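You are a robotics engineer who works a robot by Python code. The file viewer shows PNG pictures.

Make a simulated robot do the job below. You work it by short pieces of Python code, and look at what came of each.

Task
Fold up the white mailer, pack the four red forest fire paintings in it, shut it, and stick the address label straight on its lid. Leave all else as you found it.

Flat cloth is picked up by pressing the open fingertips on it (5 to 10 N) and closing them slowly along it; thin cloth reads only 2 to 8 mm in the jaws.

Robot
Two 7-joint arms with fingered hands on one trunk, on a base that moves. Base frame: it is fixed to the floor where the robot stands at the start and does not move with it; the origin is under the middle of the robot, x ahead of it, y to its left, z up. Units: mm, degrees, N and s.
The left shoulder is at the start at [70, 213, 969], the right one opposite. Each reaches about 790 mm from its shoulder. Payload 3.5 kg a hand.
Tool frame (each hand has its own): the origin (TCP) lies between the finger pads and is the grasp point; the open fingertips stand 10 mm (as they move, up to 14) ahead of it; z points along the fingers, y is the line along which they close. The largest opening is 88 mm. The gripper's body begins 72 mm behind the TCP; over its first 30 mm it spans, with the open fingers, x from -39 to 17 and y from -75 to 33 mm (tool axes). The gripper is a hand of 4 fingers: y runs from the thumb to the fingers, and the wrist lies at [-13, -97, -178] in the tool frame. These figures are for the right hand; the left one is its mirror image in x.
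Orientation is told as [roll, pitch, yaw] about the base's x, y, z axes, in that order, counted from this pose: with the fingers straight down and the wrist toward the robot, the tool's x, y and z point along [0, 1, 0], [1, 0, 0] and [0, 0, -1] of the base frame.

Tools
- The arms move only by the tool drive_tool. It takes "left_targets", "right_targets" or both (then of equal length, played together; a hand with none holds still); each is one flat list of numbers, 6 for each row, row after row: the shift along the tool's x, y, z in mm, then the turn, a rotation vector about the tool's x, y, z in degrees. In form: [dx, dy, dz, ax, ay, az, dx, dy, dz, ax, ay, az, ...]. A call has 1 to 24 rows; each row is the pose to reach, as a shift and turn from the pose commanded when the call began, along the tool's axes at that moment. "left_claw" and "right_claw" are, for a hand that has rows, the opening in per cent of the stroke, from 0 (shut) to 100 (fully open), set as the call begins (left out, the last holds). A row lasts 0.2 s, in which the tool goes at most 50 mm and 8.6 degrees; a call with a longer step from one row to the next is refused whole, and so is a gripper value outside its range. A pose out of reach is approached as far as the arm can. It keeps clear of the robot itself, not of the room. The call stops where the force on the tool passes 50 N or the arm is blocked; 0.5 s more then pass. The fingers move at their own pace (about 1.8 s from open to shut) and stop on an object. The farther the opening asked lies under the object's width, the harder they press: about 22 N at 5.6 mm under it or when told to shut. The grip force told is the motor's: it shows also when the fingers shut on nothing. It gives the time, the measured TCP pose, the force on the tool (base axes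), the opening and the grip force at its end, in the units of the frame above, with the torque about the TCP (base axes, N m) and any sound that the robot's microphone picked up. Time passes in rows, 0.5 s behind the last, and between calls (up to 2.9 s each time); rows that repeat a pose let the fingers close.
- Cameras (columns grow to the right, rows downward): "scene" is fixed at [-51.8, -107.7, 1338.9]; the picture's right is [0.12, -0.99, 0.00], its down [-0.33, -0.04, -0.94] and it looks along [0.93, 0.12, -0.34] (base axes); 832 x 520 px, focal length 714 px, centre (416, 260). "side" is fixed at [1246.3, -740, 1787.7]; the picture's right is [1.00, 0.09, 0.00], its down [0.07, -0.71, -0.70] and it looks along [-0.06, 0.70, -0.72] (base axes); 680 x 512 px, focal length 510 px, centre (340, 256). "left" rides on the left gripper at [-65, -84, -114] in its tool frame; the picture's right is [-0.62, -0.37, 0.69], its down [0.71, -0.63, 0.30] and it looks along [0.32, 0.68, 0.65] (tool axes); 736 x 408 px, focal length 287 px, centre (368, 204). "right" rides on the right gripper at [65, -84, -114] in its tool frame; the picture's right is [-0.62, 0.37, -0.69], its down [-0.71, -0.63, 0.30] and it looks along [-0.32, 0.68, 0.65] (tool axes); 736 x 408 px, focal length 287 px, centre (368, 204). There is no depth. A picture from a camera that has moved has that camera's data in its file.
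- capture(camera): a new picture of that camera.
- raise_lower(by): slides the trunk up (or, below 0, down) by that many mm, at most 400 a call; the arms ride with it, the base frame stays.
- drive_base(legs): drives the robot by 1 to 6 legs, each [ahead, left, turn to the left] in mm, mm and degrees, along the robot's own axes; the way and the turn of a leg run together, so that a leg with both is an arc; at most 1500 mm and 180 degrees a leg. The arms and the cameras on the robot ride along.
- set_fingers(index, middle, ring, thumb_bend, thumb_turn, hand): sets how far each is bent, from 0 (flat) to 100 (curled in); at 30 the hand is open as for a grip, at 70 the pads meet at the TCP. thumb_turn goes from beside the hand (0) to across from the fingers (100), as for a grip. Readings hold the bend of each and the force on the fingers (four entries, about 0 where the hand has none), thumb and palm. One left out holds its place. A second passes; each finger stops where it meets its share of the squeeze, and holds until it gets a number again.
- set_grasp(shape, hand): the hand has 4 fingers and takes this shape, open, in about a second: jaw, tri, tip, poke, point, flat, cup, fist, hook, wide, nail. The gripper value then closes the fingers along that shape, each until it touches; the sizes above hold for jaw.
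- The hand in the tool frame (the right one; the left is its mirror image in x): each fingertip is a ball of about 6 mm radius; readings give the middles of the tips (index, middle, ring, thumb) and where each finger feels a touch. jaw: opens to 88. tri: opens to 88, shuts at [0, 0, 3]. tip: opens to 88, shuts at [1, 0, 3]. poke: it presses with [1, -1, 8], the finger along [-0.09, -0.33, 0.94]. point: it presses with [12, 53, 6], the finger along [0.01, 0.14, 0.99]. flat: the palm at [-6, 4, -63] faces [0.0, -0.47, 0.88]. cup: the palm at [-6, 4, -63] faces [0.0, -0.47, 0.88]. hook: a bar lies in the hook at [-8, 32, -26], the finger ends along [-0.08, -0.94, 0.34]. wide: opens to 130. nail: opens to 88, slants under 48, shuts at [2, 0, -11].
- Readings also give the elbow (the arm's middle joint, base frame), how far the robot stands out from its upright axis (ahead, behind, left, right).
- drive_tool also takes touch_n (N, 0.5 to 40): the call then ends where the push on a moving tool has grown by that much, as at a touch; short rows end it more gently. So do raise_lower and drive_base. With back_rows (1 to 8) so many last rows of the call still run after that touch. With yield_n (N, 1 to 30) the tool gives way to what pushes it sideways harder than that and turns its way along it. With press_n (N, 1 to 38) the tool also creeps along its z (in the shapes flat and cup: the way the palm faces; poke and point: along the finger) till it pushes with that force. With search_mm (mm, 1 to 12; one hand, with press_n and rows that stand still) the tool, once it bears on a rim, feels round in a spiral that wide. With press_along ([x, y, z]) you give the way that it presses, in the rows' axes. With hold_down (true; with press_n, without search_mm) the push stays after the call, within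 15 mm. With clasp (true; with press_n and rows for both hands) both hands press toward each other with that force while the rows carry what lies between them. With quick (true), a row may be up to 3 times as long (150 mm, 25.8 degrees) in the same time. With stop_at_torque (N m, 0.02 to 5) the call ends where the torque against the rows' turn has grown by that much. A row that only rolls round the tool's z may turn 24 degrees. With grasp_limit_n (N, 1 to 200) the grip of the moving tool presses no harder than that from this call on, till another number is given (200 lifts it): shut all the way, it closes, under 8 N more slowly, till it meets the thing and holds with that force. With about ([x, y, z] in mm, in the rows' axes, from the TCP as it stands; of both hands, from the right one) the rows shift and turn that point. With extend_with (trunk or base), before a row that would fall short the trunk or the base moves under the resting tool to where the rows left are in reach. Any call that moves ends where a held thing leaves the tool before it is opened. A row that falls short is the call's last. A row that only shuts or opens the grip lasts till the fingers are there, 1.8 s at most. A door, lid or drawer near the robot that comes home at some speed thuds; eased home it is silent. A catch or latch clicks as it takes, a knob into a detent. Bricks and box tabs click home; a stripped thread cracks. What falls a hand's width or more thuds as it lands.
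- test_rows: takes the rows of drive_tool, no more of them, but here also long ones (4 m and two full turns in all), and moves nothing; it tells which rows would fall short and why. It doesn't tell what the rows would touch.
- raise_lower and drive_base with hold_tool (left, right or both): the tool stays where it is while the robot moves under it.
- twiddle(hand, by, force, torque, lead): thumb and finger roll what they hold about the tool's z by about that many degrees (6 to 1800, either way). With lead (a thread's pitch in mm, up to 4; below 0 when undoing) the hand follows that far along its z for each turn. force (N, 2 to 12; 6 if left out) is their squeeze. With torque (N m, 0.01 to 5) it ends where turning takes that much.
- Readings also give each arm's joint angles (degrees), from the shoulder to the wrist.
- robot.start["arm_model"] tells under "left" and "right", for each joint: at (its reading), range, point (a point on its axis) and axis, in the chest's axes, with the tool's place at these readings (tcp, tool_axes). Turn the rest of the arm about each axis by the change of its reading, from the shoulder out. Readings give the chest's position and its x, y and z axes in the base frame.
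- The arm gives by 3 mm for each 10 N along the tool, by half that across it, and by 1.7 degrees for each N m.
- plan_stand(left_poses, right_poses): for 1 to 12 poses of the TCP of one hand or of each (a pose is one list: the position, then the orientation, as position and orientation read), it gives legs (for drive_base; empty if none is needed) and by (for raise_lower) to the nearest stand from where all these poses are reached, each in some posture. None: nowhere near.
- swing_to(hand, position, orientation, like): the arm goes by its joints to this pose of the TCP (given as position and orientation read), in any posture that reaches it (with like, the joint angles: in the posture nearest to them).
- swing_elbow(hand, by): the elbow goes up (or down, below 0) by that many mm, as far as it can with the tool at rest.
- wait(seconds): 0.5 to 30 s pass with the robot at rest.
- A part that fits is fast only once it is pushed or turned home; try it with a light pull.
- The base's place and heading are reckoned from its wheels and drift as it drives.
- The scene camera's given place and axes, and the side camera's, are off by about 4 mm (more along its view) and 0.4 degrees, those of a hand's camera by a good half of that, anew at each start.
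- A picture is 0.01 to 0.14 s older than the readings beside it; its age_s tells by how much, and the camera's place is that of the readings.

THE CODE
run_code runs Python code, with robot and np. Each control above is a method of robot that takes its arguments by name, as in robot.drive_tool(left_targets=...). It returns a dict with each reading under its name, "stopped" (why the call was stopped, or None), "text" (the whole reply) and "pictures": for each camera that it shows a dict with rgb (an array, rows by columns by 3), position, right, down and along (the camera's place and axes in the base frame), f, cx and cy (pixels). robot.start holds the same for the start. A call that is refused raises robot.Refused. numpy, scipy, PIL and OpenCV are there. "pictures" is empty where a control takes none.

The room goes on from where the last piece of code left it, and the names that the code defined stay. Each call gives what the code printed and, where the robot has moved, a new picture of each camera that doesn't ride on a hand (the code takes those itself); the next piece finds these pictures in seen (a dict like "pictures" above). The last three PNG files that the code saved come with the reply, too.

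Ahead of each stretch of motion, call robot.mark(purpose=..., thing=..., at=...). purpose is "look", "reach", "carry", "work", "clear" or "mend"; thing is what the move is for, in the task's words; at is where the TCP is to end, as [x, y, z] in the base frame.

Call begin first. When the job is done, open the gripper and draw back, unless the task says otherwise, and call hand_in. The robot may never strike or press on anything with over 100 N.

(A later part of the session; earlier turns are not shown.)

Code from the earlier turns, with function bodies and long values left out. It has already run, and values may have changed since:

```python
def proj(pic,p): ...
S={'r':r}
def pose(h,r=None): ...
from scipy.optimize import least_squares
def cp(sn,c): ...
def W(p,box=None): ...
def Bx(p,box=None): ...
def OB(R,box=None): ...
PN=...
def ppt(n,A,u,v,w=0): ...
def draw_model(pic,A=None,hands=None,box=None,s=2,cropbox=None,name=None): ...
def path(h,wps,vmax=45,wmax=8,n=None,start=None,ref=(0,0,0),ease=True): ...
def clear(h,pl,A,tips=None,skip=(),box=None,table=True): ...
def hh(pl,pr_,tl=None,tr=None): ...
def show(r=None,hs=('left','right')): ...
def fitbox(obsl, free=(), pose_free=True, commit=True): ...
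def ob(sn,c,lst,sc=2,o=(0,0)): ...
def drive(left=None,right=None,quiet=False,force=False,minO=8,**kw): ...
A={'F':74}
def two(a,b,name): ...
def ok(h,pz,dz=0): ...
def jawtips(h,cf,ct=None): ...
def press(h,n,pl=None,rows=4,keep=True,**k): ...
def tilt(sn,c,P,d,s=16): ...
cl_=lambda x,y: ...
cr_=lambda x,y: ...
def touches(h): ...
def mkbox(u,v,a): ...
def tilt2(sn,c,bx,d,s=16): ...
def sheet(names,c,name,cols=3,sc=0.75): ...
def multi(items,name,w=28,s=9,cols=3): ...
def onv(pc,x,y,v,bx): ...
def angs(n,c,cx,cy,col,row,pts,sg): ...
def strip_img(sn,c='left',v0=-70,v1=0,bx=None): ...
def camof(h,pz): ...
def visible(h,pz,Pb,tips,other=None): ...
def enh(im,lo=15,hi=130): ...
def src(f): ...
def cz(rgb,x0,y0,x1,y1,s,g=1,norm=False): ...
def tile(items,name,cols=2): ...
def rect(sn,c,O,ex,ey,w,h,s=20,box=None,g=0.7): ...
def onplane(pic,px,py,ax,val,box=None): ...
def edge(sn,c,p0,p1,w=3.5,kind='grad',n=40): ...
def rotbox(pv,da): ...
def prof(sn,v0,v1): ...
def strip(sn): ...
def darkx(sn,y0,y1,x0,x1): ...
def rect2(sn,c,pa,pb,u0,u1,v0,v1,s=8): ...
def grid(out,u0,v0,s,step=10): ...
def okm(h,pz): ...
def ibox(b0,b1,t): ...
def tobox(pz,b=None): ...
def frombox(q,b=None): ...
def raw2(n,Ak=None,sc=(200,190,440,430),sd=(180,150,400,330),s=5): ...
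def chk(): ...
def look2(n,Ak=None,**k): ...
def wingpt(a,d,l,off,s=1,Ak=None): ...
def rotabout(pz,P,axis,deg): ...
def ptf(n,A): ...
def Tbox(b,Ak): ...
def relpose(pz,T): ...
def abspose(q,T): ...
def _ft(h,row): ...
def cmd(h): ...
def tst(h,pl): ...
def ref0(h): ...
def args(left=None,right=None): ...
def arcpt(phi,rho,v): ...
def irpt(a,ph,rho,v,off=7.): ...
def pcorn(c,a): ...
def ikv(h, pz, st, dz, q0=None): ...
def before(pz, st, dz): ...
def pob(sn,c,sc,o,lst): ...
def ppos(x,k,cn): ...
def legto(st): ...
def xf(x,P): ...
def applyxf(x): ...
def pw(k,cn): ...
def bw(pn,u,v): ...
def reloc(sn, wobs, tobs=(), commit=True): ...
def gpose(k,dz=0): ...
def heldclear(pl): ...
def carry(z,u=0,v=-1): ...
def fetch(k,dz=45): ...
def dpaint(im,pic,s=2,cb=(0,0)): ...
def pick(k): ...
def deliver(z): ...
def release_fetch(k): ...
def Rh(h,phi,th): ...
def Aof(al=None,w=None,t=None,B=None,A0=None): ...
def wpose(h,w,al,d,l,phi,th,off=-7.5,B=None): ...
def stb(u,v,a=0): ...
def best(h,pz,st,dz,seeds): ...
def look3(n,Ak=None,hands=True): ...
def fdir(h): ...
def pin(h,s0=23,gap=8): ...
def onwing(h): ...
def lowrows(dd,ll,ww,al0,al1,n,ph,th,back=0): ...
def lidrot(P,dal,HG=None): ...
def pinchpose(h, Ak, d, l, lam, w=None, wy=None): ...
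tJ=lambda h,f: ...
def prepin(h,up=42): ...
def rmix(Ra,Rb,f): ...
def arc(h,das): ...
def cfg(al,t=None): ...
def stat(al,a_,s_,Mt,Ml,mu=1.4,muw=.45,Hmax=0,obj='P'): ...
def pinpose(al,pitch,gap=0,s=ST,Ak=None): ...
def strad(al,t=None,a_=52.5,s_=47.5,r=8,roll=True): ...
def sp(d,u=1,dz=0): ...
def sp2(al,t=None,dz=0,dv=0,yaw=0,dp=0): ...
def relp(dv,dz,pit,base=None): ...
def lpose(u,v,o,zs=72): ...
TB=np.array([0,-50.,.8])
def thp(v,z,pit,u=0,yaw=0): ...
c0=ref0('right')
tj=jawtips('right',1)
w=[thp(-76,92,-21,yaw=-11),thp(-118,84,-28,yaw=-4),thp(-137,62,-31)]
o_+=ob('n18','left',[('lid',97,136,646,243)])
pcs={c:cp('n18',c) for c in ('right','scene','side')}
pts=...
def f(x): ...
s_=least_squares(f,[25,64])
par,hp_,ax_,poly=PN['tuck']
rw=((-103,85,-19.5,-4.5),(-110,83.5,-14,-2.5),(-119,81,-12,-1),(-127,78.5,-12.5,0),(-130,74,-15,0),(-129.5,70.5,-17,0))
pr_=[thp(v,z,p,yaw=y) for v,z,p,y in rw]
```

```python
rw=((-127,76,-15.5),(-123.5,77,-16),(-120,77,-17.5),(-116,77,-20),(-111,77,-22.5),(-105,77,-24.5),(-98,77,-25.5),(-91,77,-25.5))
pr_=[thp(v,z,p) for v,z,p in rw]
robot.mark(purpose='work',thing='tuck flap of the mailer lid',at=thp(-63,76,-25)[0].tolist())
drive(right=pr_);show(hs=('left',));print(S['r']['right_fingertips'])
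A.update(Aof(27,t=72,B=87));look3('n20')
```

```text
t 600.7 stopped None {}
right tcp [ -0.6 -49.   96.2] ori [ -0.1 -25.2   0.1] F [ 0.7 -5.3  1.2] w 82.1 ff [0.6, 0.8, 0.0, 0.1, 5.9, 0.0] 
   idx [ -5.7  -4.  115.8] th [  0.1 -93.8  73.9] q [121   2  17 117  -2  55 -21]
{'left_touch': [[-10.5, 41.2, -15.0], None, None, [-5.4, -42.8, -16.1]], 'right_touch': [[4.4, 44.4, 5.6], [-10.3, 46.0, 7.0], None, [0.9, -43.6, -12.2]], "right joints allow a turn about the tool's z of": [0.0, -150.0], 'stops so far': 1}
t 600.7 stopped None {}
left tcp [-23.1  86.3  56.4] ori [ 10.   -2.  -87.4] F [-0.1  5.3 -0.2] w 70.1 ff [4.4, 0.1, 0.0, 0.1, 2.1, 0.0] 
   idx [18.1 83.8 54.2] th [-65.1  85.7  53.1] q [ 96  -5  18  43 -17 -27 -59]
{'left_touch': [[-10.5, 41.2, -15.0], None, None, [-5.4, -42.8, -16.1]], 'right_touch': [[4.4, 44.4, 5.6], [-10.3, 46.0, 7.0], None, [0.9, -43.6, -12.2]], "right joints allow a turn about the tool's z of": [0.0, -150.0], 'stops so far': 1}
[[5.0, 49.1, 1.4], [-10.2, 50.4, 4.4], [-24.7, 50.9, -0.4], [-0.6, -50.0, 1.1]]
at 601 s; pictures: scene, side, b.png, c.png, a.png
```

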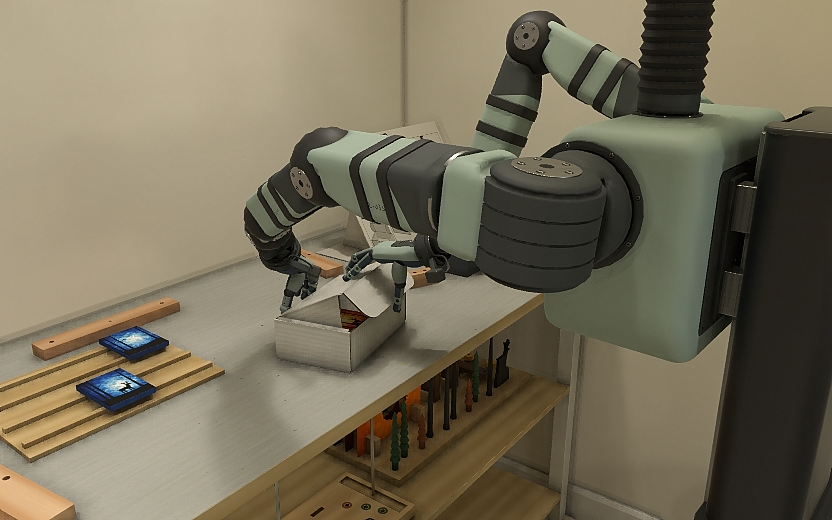

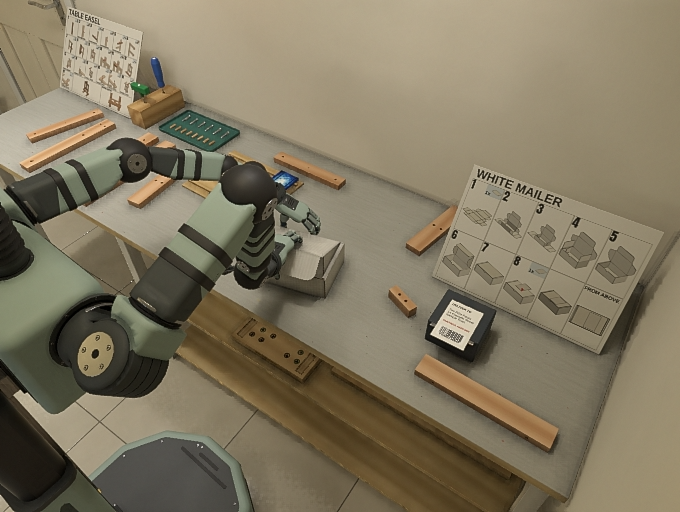

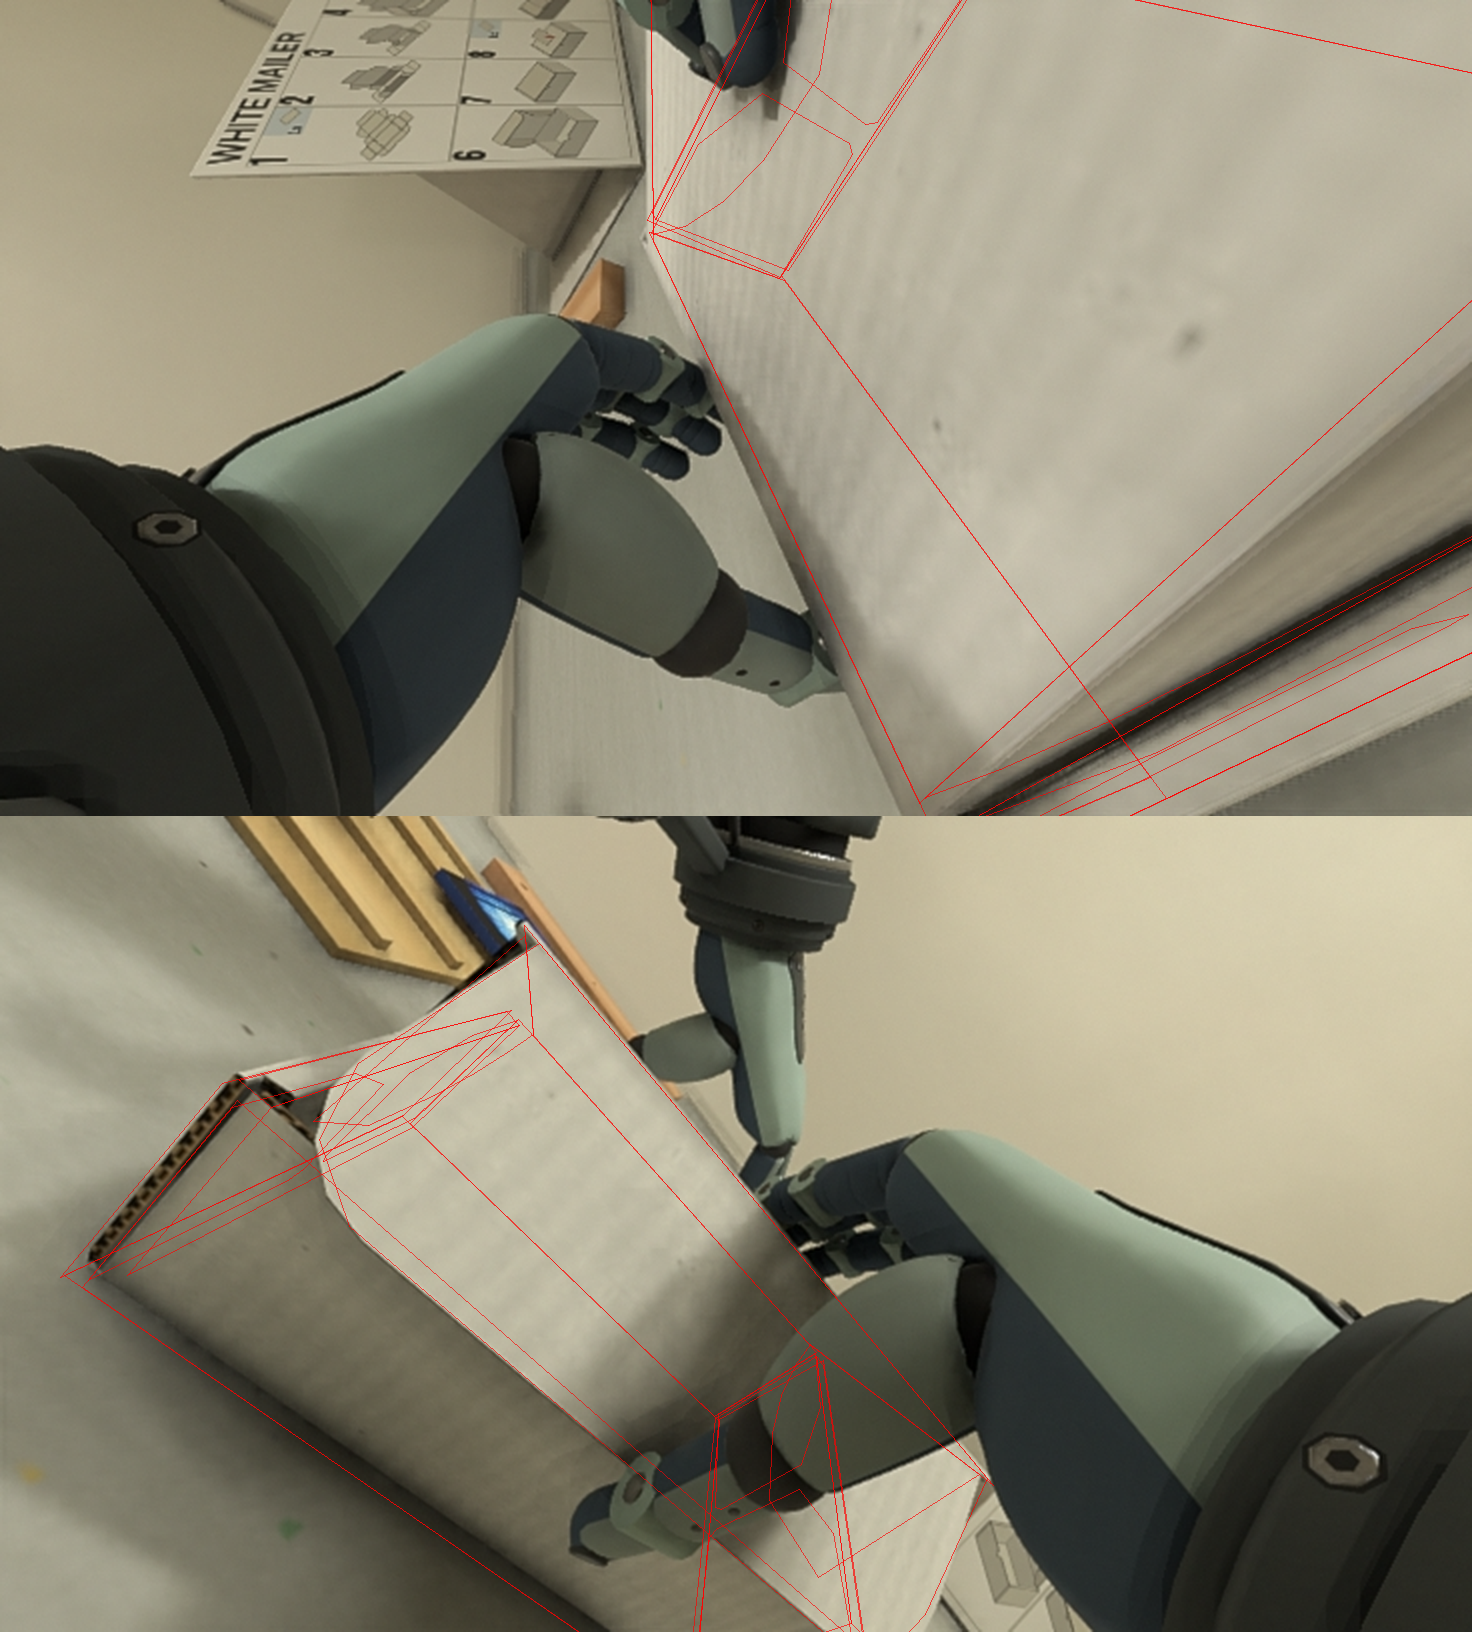

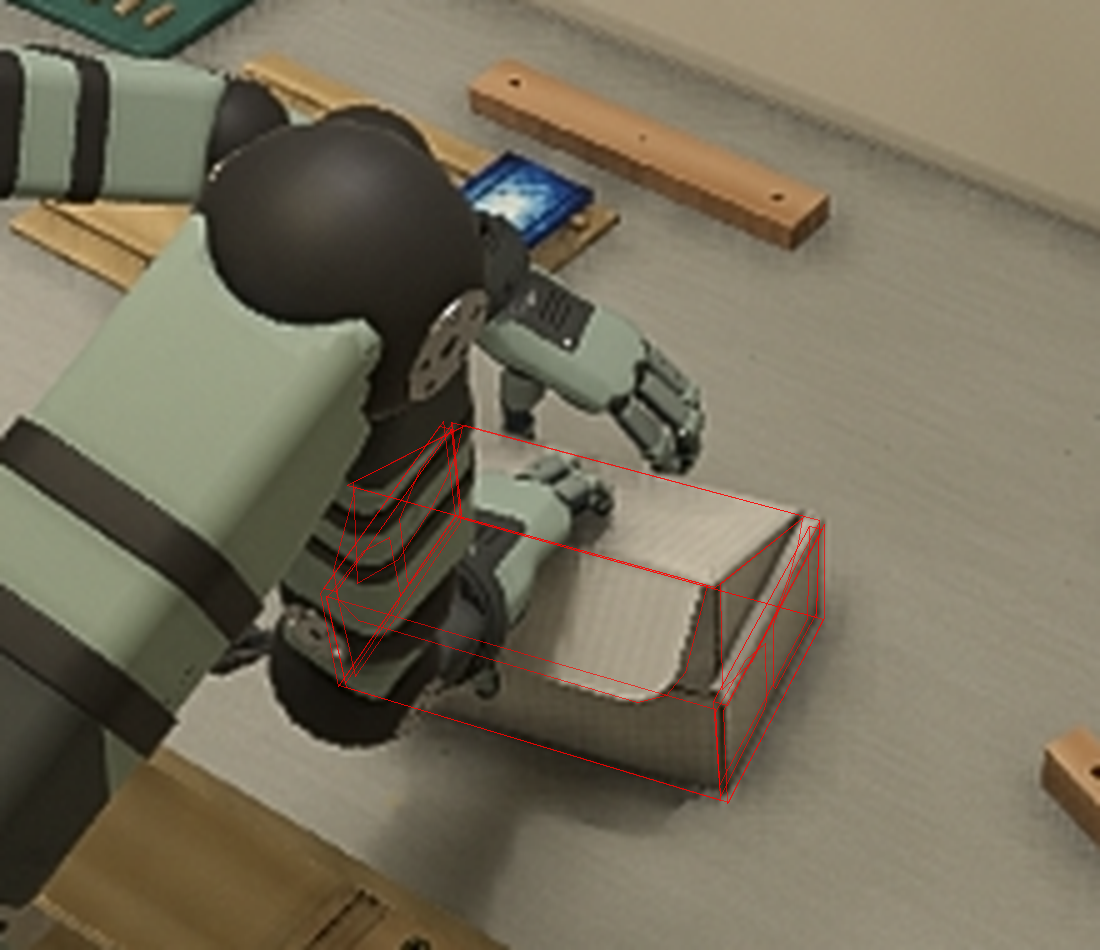

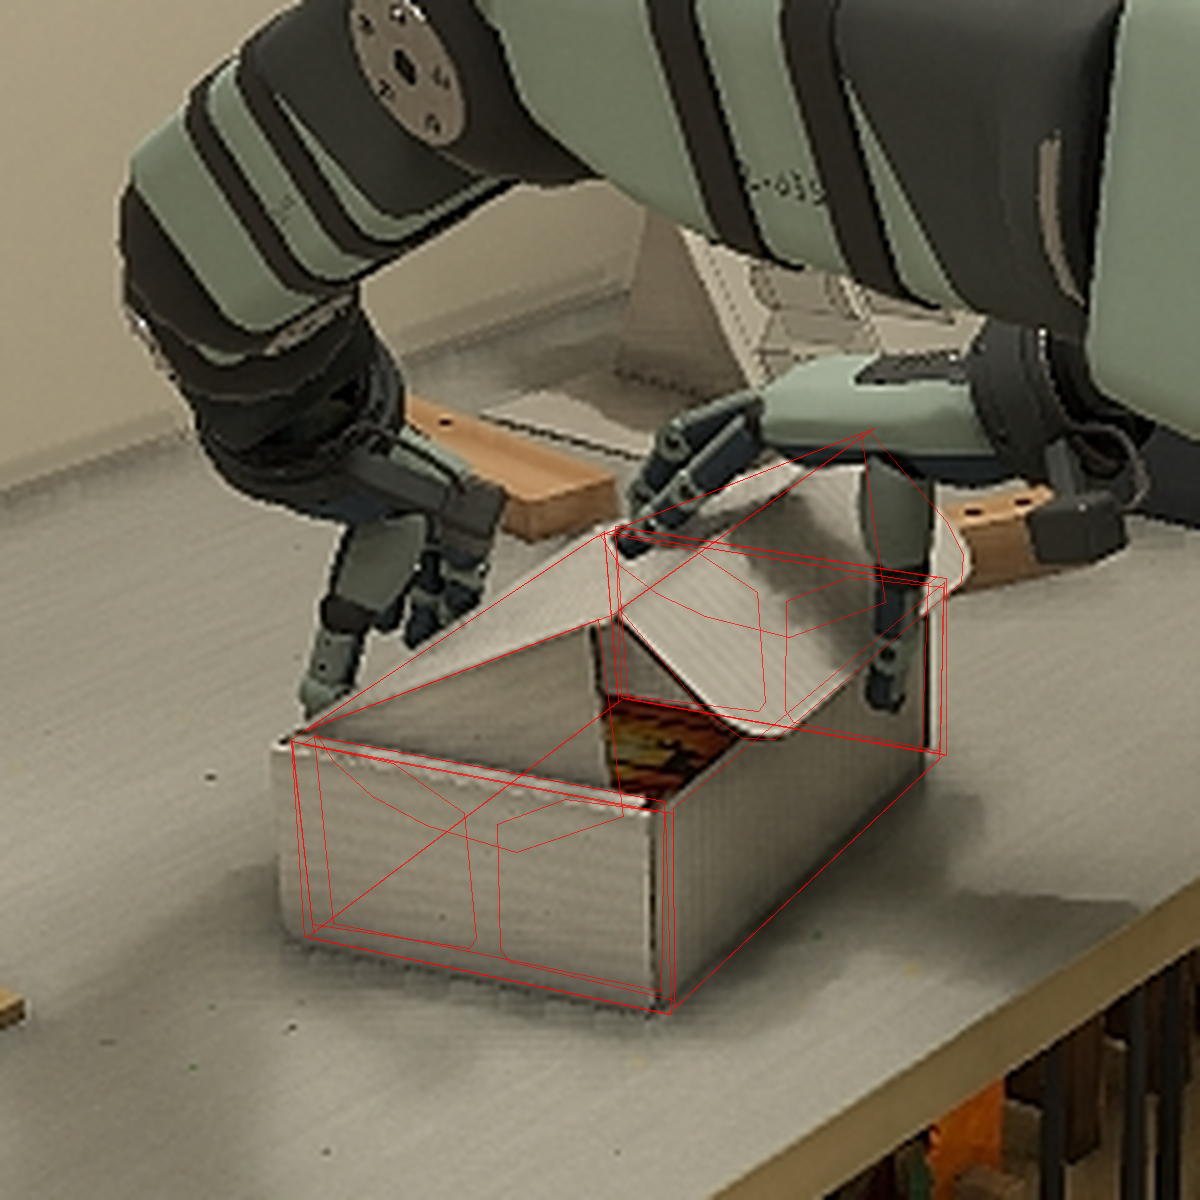

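```python
o_=ob('n20','scene',[('base',-109,-67,656,1012),('base',109,-67,926,750),('base',-109,67,285,934),('lid',-97,266,615,617),('lid',-97,136,292,736)],5,(220,170))
o_+=ob('n20','side',[('base',109,-67,724,793),('lid',97,266,722,586),('lid',97,136,803,514)],5,(180,140))
o_+=ob('n20','right',[('lid',-97,266,525,925-816),('lid',97,266,988,1480-816),('base',-109,-67,92,1262-816),('tuck',-74,328,358,1237-816)])
o_+=ob('n20','left',[('lid',97,136,648,243)])
fitbox(o_,free=('B','lid','tuck'))
print(180-A['B']-A['lid'],ppt('lid',A,0,136),ppt('lid',A,0,266),ppt('tuck',A,0,328));show()
c0=ref0('right');print(Bx(c0[0]+c0[1]@TB),OB(c0[1]))
```

```text
box in BOX0 [-52.9  63.5   0. ] 10.17 {'B': np.float64(91.3), 'lid': np.float64(61.5), 'tuck': np.float64(76.2)} res [-0.3 -0.8 -0.1 -0.3  1.3 -0.1 -0.2 -0.3  2.5 -0.4  2.1 -0.6 -0.9 -0.1  0.1  0.1 -1.1  1.2  0.9  0.3  0.1  0.4  0.  -4.7  3.   2.5]
27.19003944050035 [ 0.  65.4 70. ] [  0.  -50.3 129.4] [  0.  -90.9  82.6]
t 600.7 stopped None {}
left tcp [-21.6  80.1  56.4] ori [ 10.   -2.  -88.1] F [-0.   5.3 -0.2] w 70.1 ff [4.4, 0.1, 0.0, 0.1, 2.1, 0.0] 
   idx [19.6 77.1 54.2] th [-63.5  80.   53.1] q [ 96  -5  18  43 -17 -27 -59]
right tcp [ -0.8 -55.4  96.2] ori [ -0.1 -25.2  -0.6] F [ 0.7 -5.4  1.2] w 82.1 ff [0.6, 0.8, 0.0, 0.1, 5.9, 0.0] 
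   idx [ -5.3 -10.3 115.8] th [  -0.6 -100.2   73.9] q [121   2  17 117  -2  55 -21]
{'left_touch': [[-10.5, 41.2, -15.0], None, None, [-5.4, -42.8, -16.1]], 'right_touch': [[4.4, 44.4, 5.6], [-10.3, 46.0, 7.0], None, [0.9, -43.6, -12.2]], "right joints allow a turn about the tool's z of": [0.0, -150.0], 'stops so far': 1}
[ -2.1 -97.2  75.6] [  0.  -25.4  -0.7]
at 603 s; pictures: scene, side
```

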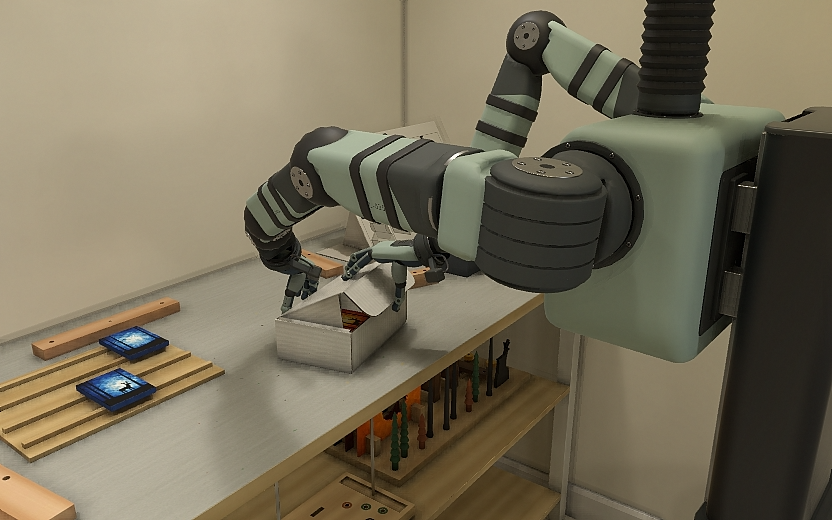

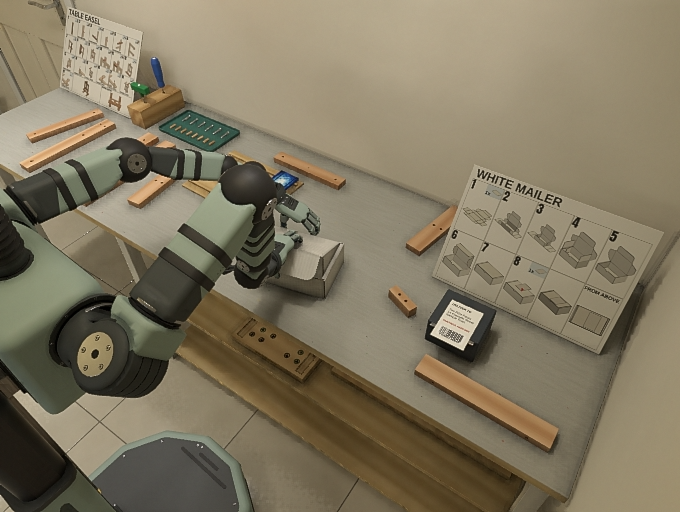

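```python
rw=((-93,75.5,-25.6),(-86,75.5,-25.8),(-79,75.5,-25.6),(-73,75.3,-25.2),(-68,75,-24.8),(-65,75,-24.5))
pr_=[thp(v,z,p,u=-1,yaw=-.3) for v,z,p in rw]
print(hh([pose('left')],pr_,tr=jawtips('right',1)))
drive(right=pr_);show(hs=('left',));print(S['r']['right_fingertips'])
A.update(Aof(34,t=106,B=90.5));look3('n21')
```

```text
[(54, 'palm', 'idxT'), (47, 'palm', 'idxT'), (40, 'palm', 'idxT'), (34, 'palm', 'idxT'), (29, 'palm', 'idxT'), (26, 'palm', 'idxT')]
t 606.6 stopped None {}
right tcp [ -0.2 -21.6  96.7] ori [  0.2 -24.3  -0.4] F [ 0.6 -2.6 -0.6] w 77.9 ff [0.0, 0.0, 0.0, 0.1, 3.2, 0.0] 
   idx [ -5.4  24.4 115.8] th [  0.5 -65.1  75.8] q [120   1  19 109   0  48 -19]
{'left_touch': [[-11.4, 41.1, -14.6], None, None, [-7.1, -43.3, -16.1]], 'right_touch': [None, None, None, [0.9, -43.8, -14.8]], "right joints allow a turn about the tool's z of": [140.0, -210.0], 'stops so far': 1}
t 606.6 stopped None {}
left tcp [-21.2  79.3  56.9] ori [ 10.   -2.  -88.2] F [-0.8  4.1  0.4] w 68.4 ff [2.4, 0.1, 0.0, 0.0, 1.2, 0.0] 
   idx [18.6 75.9 54. ] th [-62.   78.7  53.8] q [ 96  -5  18  43 -17 -27 -59]
{'left_touch': [[-11.4, 41.1, -14.6], None, None, [-7.1, -43.3, -16.1]], 'right_touch': [None, None, None, [0.9, -43.8, -14.8]], "right joints allow a turn about the tool's z of": [140.0, -210.0], 'stops so far': 1}
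[[5.5, 49.8, 1.5], [-9.8, 48.6, 4.6], [-24.7, 50.9, -0.4], [-1.0, -48.2, 1.1]]
at 607 s; pictures: scene, side, b.png, c.png, a.png
```

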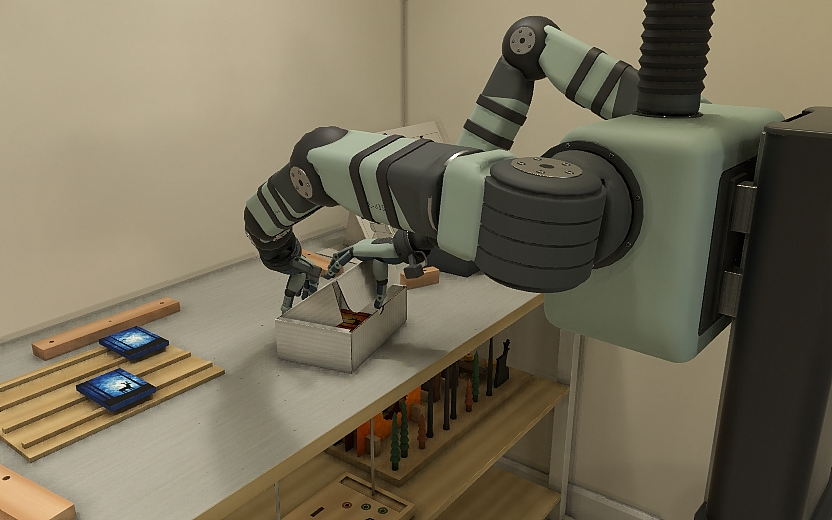

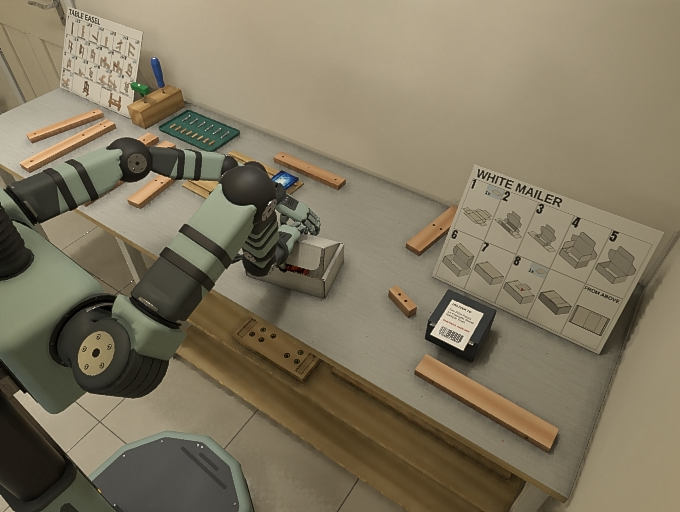

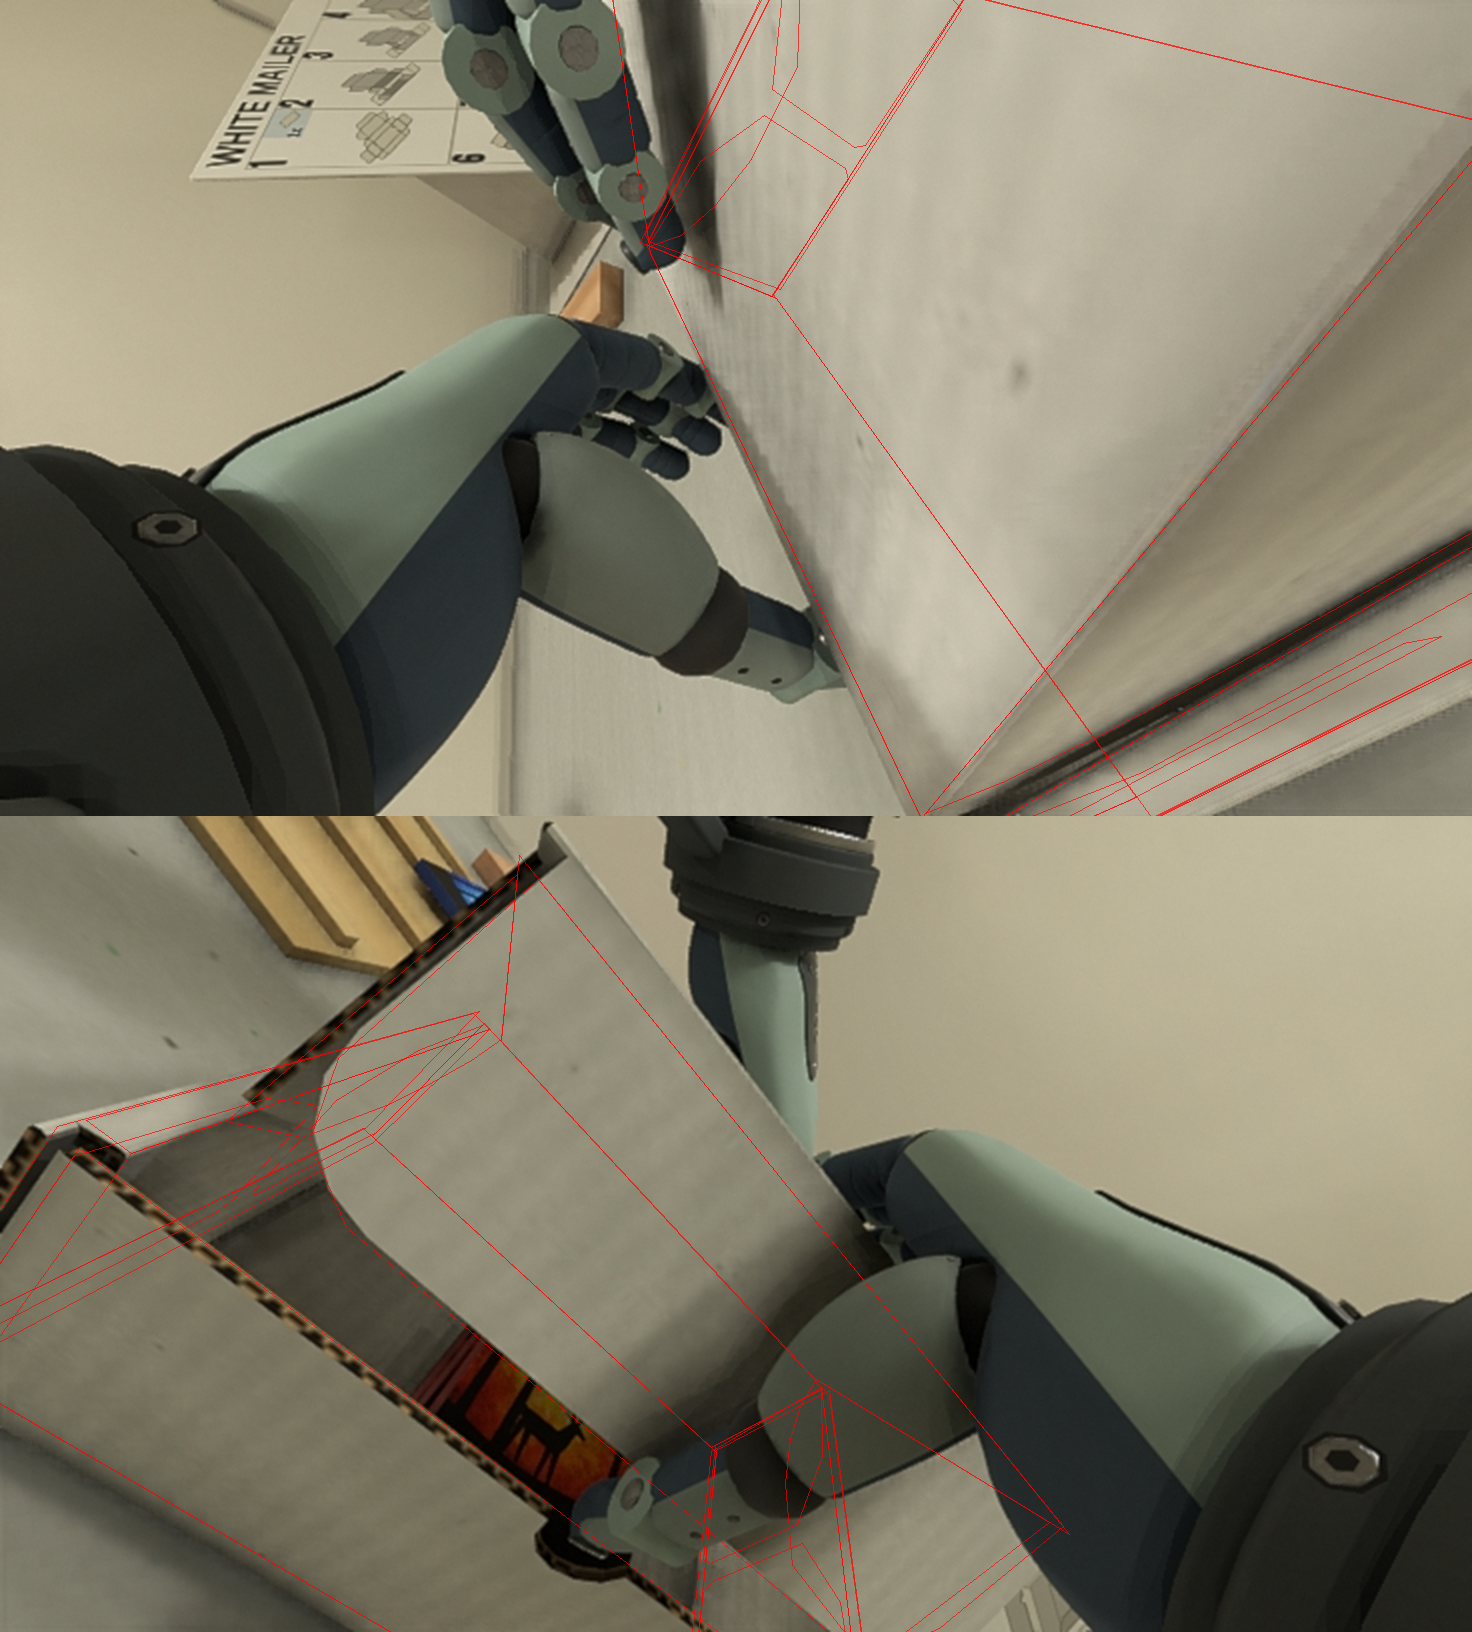

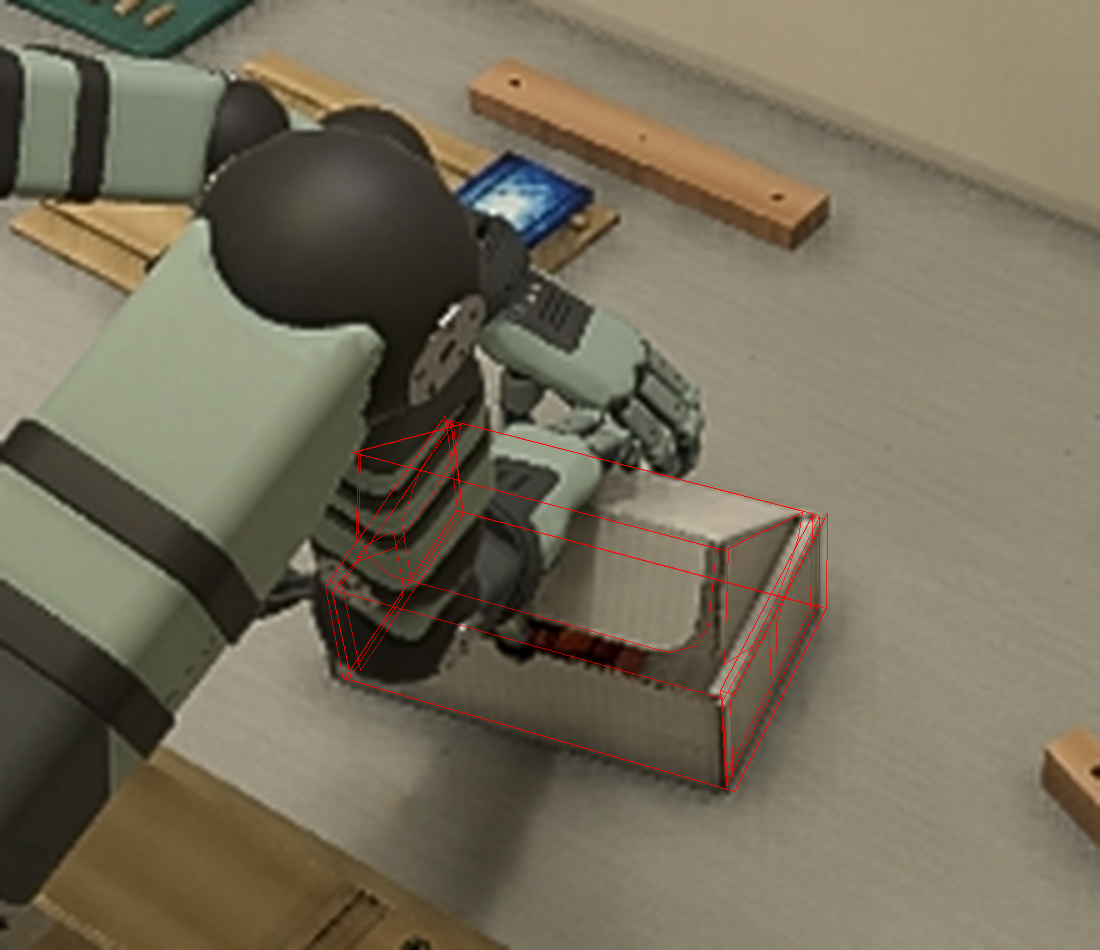

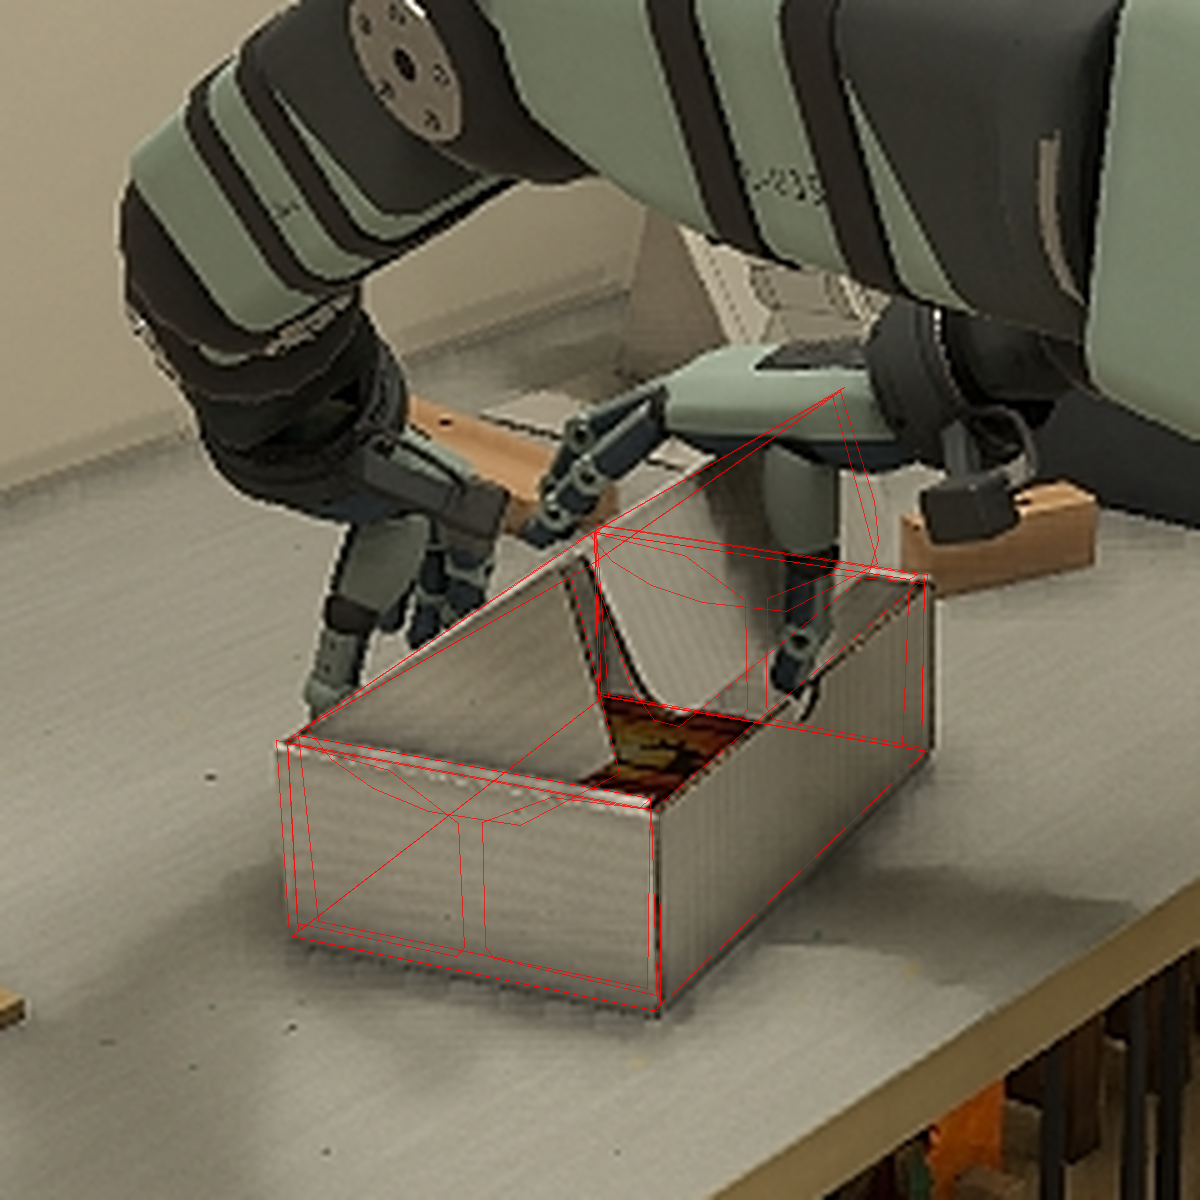

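```python
rw=((-65,73.5,-23),(-65,72,-21),(-65.5,71.5,-19),(-66,71,-17),(-66.5,71,-15),(-67,71,-14))
pr_=[thp(v,z,p,u=-1,yaw=-.3) for v,z,p in rw]
print(hh([pose('left')],pr_,tr=jawtips('right',1)))
drive(right=pr_);show(hs=('left',));print(S['r']['right_fingertips'])
A.update(Aof(28,t=107,B=90));look3('n22')
```

```text
[(25, 'idx', 'midT'), (24, 'idx', 'midT'), (24, 'idx', 'midT'), (24, 'idx', 'midT'), (25, 'idx', 'midT'), (25, 'idx', 'midT')]
t 610.5 stopped None {}
right tcp [ -0.7 -17.7  88.7] ori [ -0.2 -15.1  -0.3] F [ 1.6 -3.1  7. ] w 78.5 ff [2.9, 4.4, 1.1, 0.0, 3.8, 0.1] 
   idx [ -5.5  32.7 100.8] th [ -1.3 -64.6  74.7] q [121   1  21 104   7  33 -15]
{'left_touch': [[-11.6, 41.1, -13.2], None, None, [-6.9, -42.9, -15.6]], 'right_touch': [[4.7, 49.2, 4.4], [-9.2, 48.9, 4.9], [-23.4, 47.7, 2.1], [1.0, -43.2, -12.6]], "right joints allow a turn about the tool's z of": [80.0, -240.0], 'stops so far': 1}
t 610.5 stopped None {}
left tcp [-20.5  77.8  57.7] ori [ 10.1  -2.3 -88.2] F [-0.2  3.9  0.7] w 69.8 ff [2.6, 0.1, 0.0, 0.1, 0.9, 0.1] 
   idx [21.4 75.  56.1] th [-62.5  76.7  53.2] q [ 96  -5  18  43 -17 -27 -59]
{'left_touch': [[-11.6, 41.1, -13.2], None, None, [-6.9, -42.9, -15.6]], 'right_touch': [[4.7, 49.2, 4.4], [-9.2, 48.9, 4.9], [-23.4, 47.7, 2.1], [1.0, -43.2, -12.6]], "right joints allow a turn about the tool's z of": [80.0, -240.0], 'stops so far': 1}
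[[5.1, 51.8, 1.4], [-9.8, 53.1, 3.5], [-23.1, 51.3, -0.1], [0.4, -48.9, 1.3]]
at 611 s; pictures: scene, side, b.png, c.png, a.png
```

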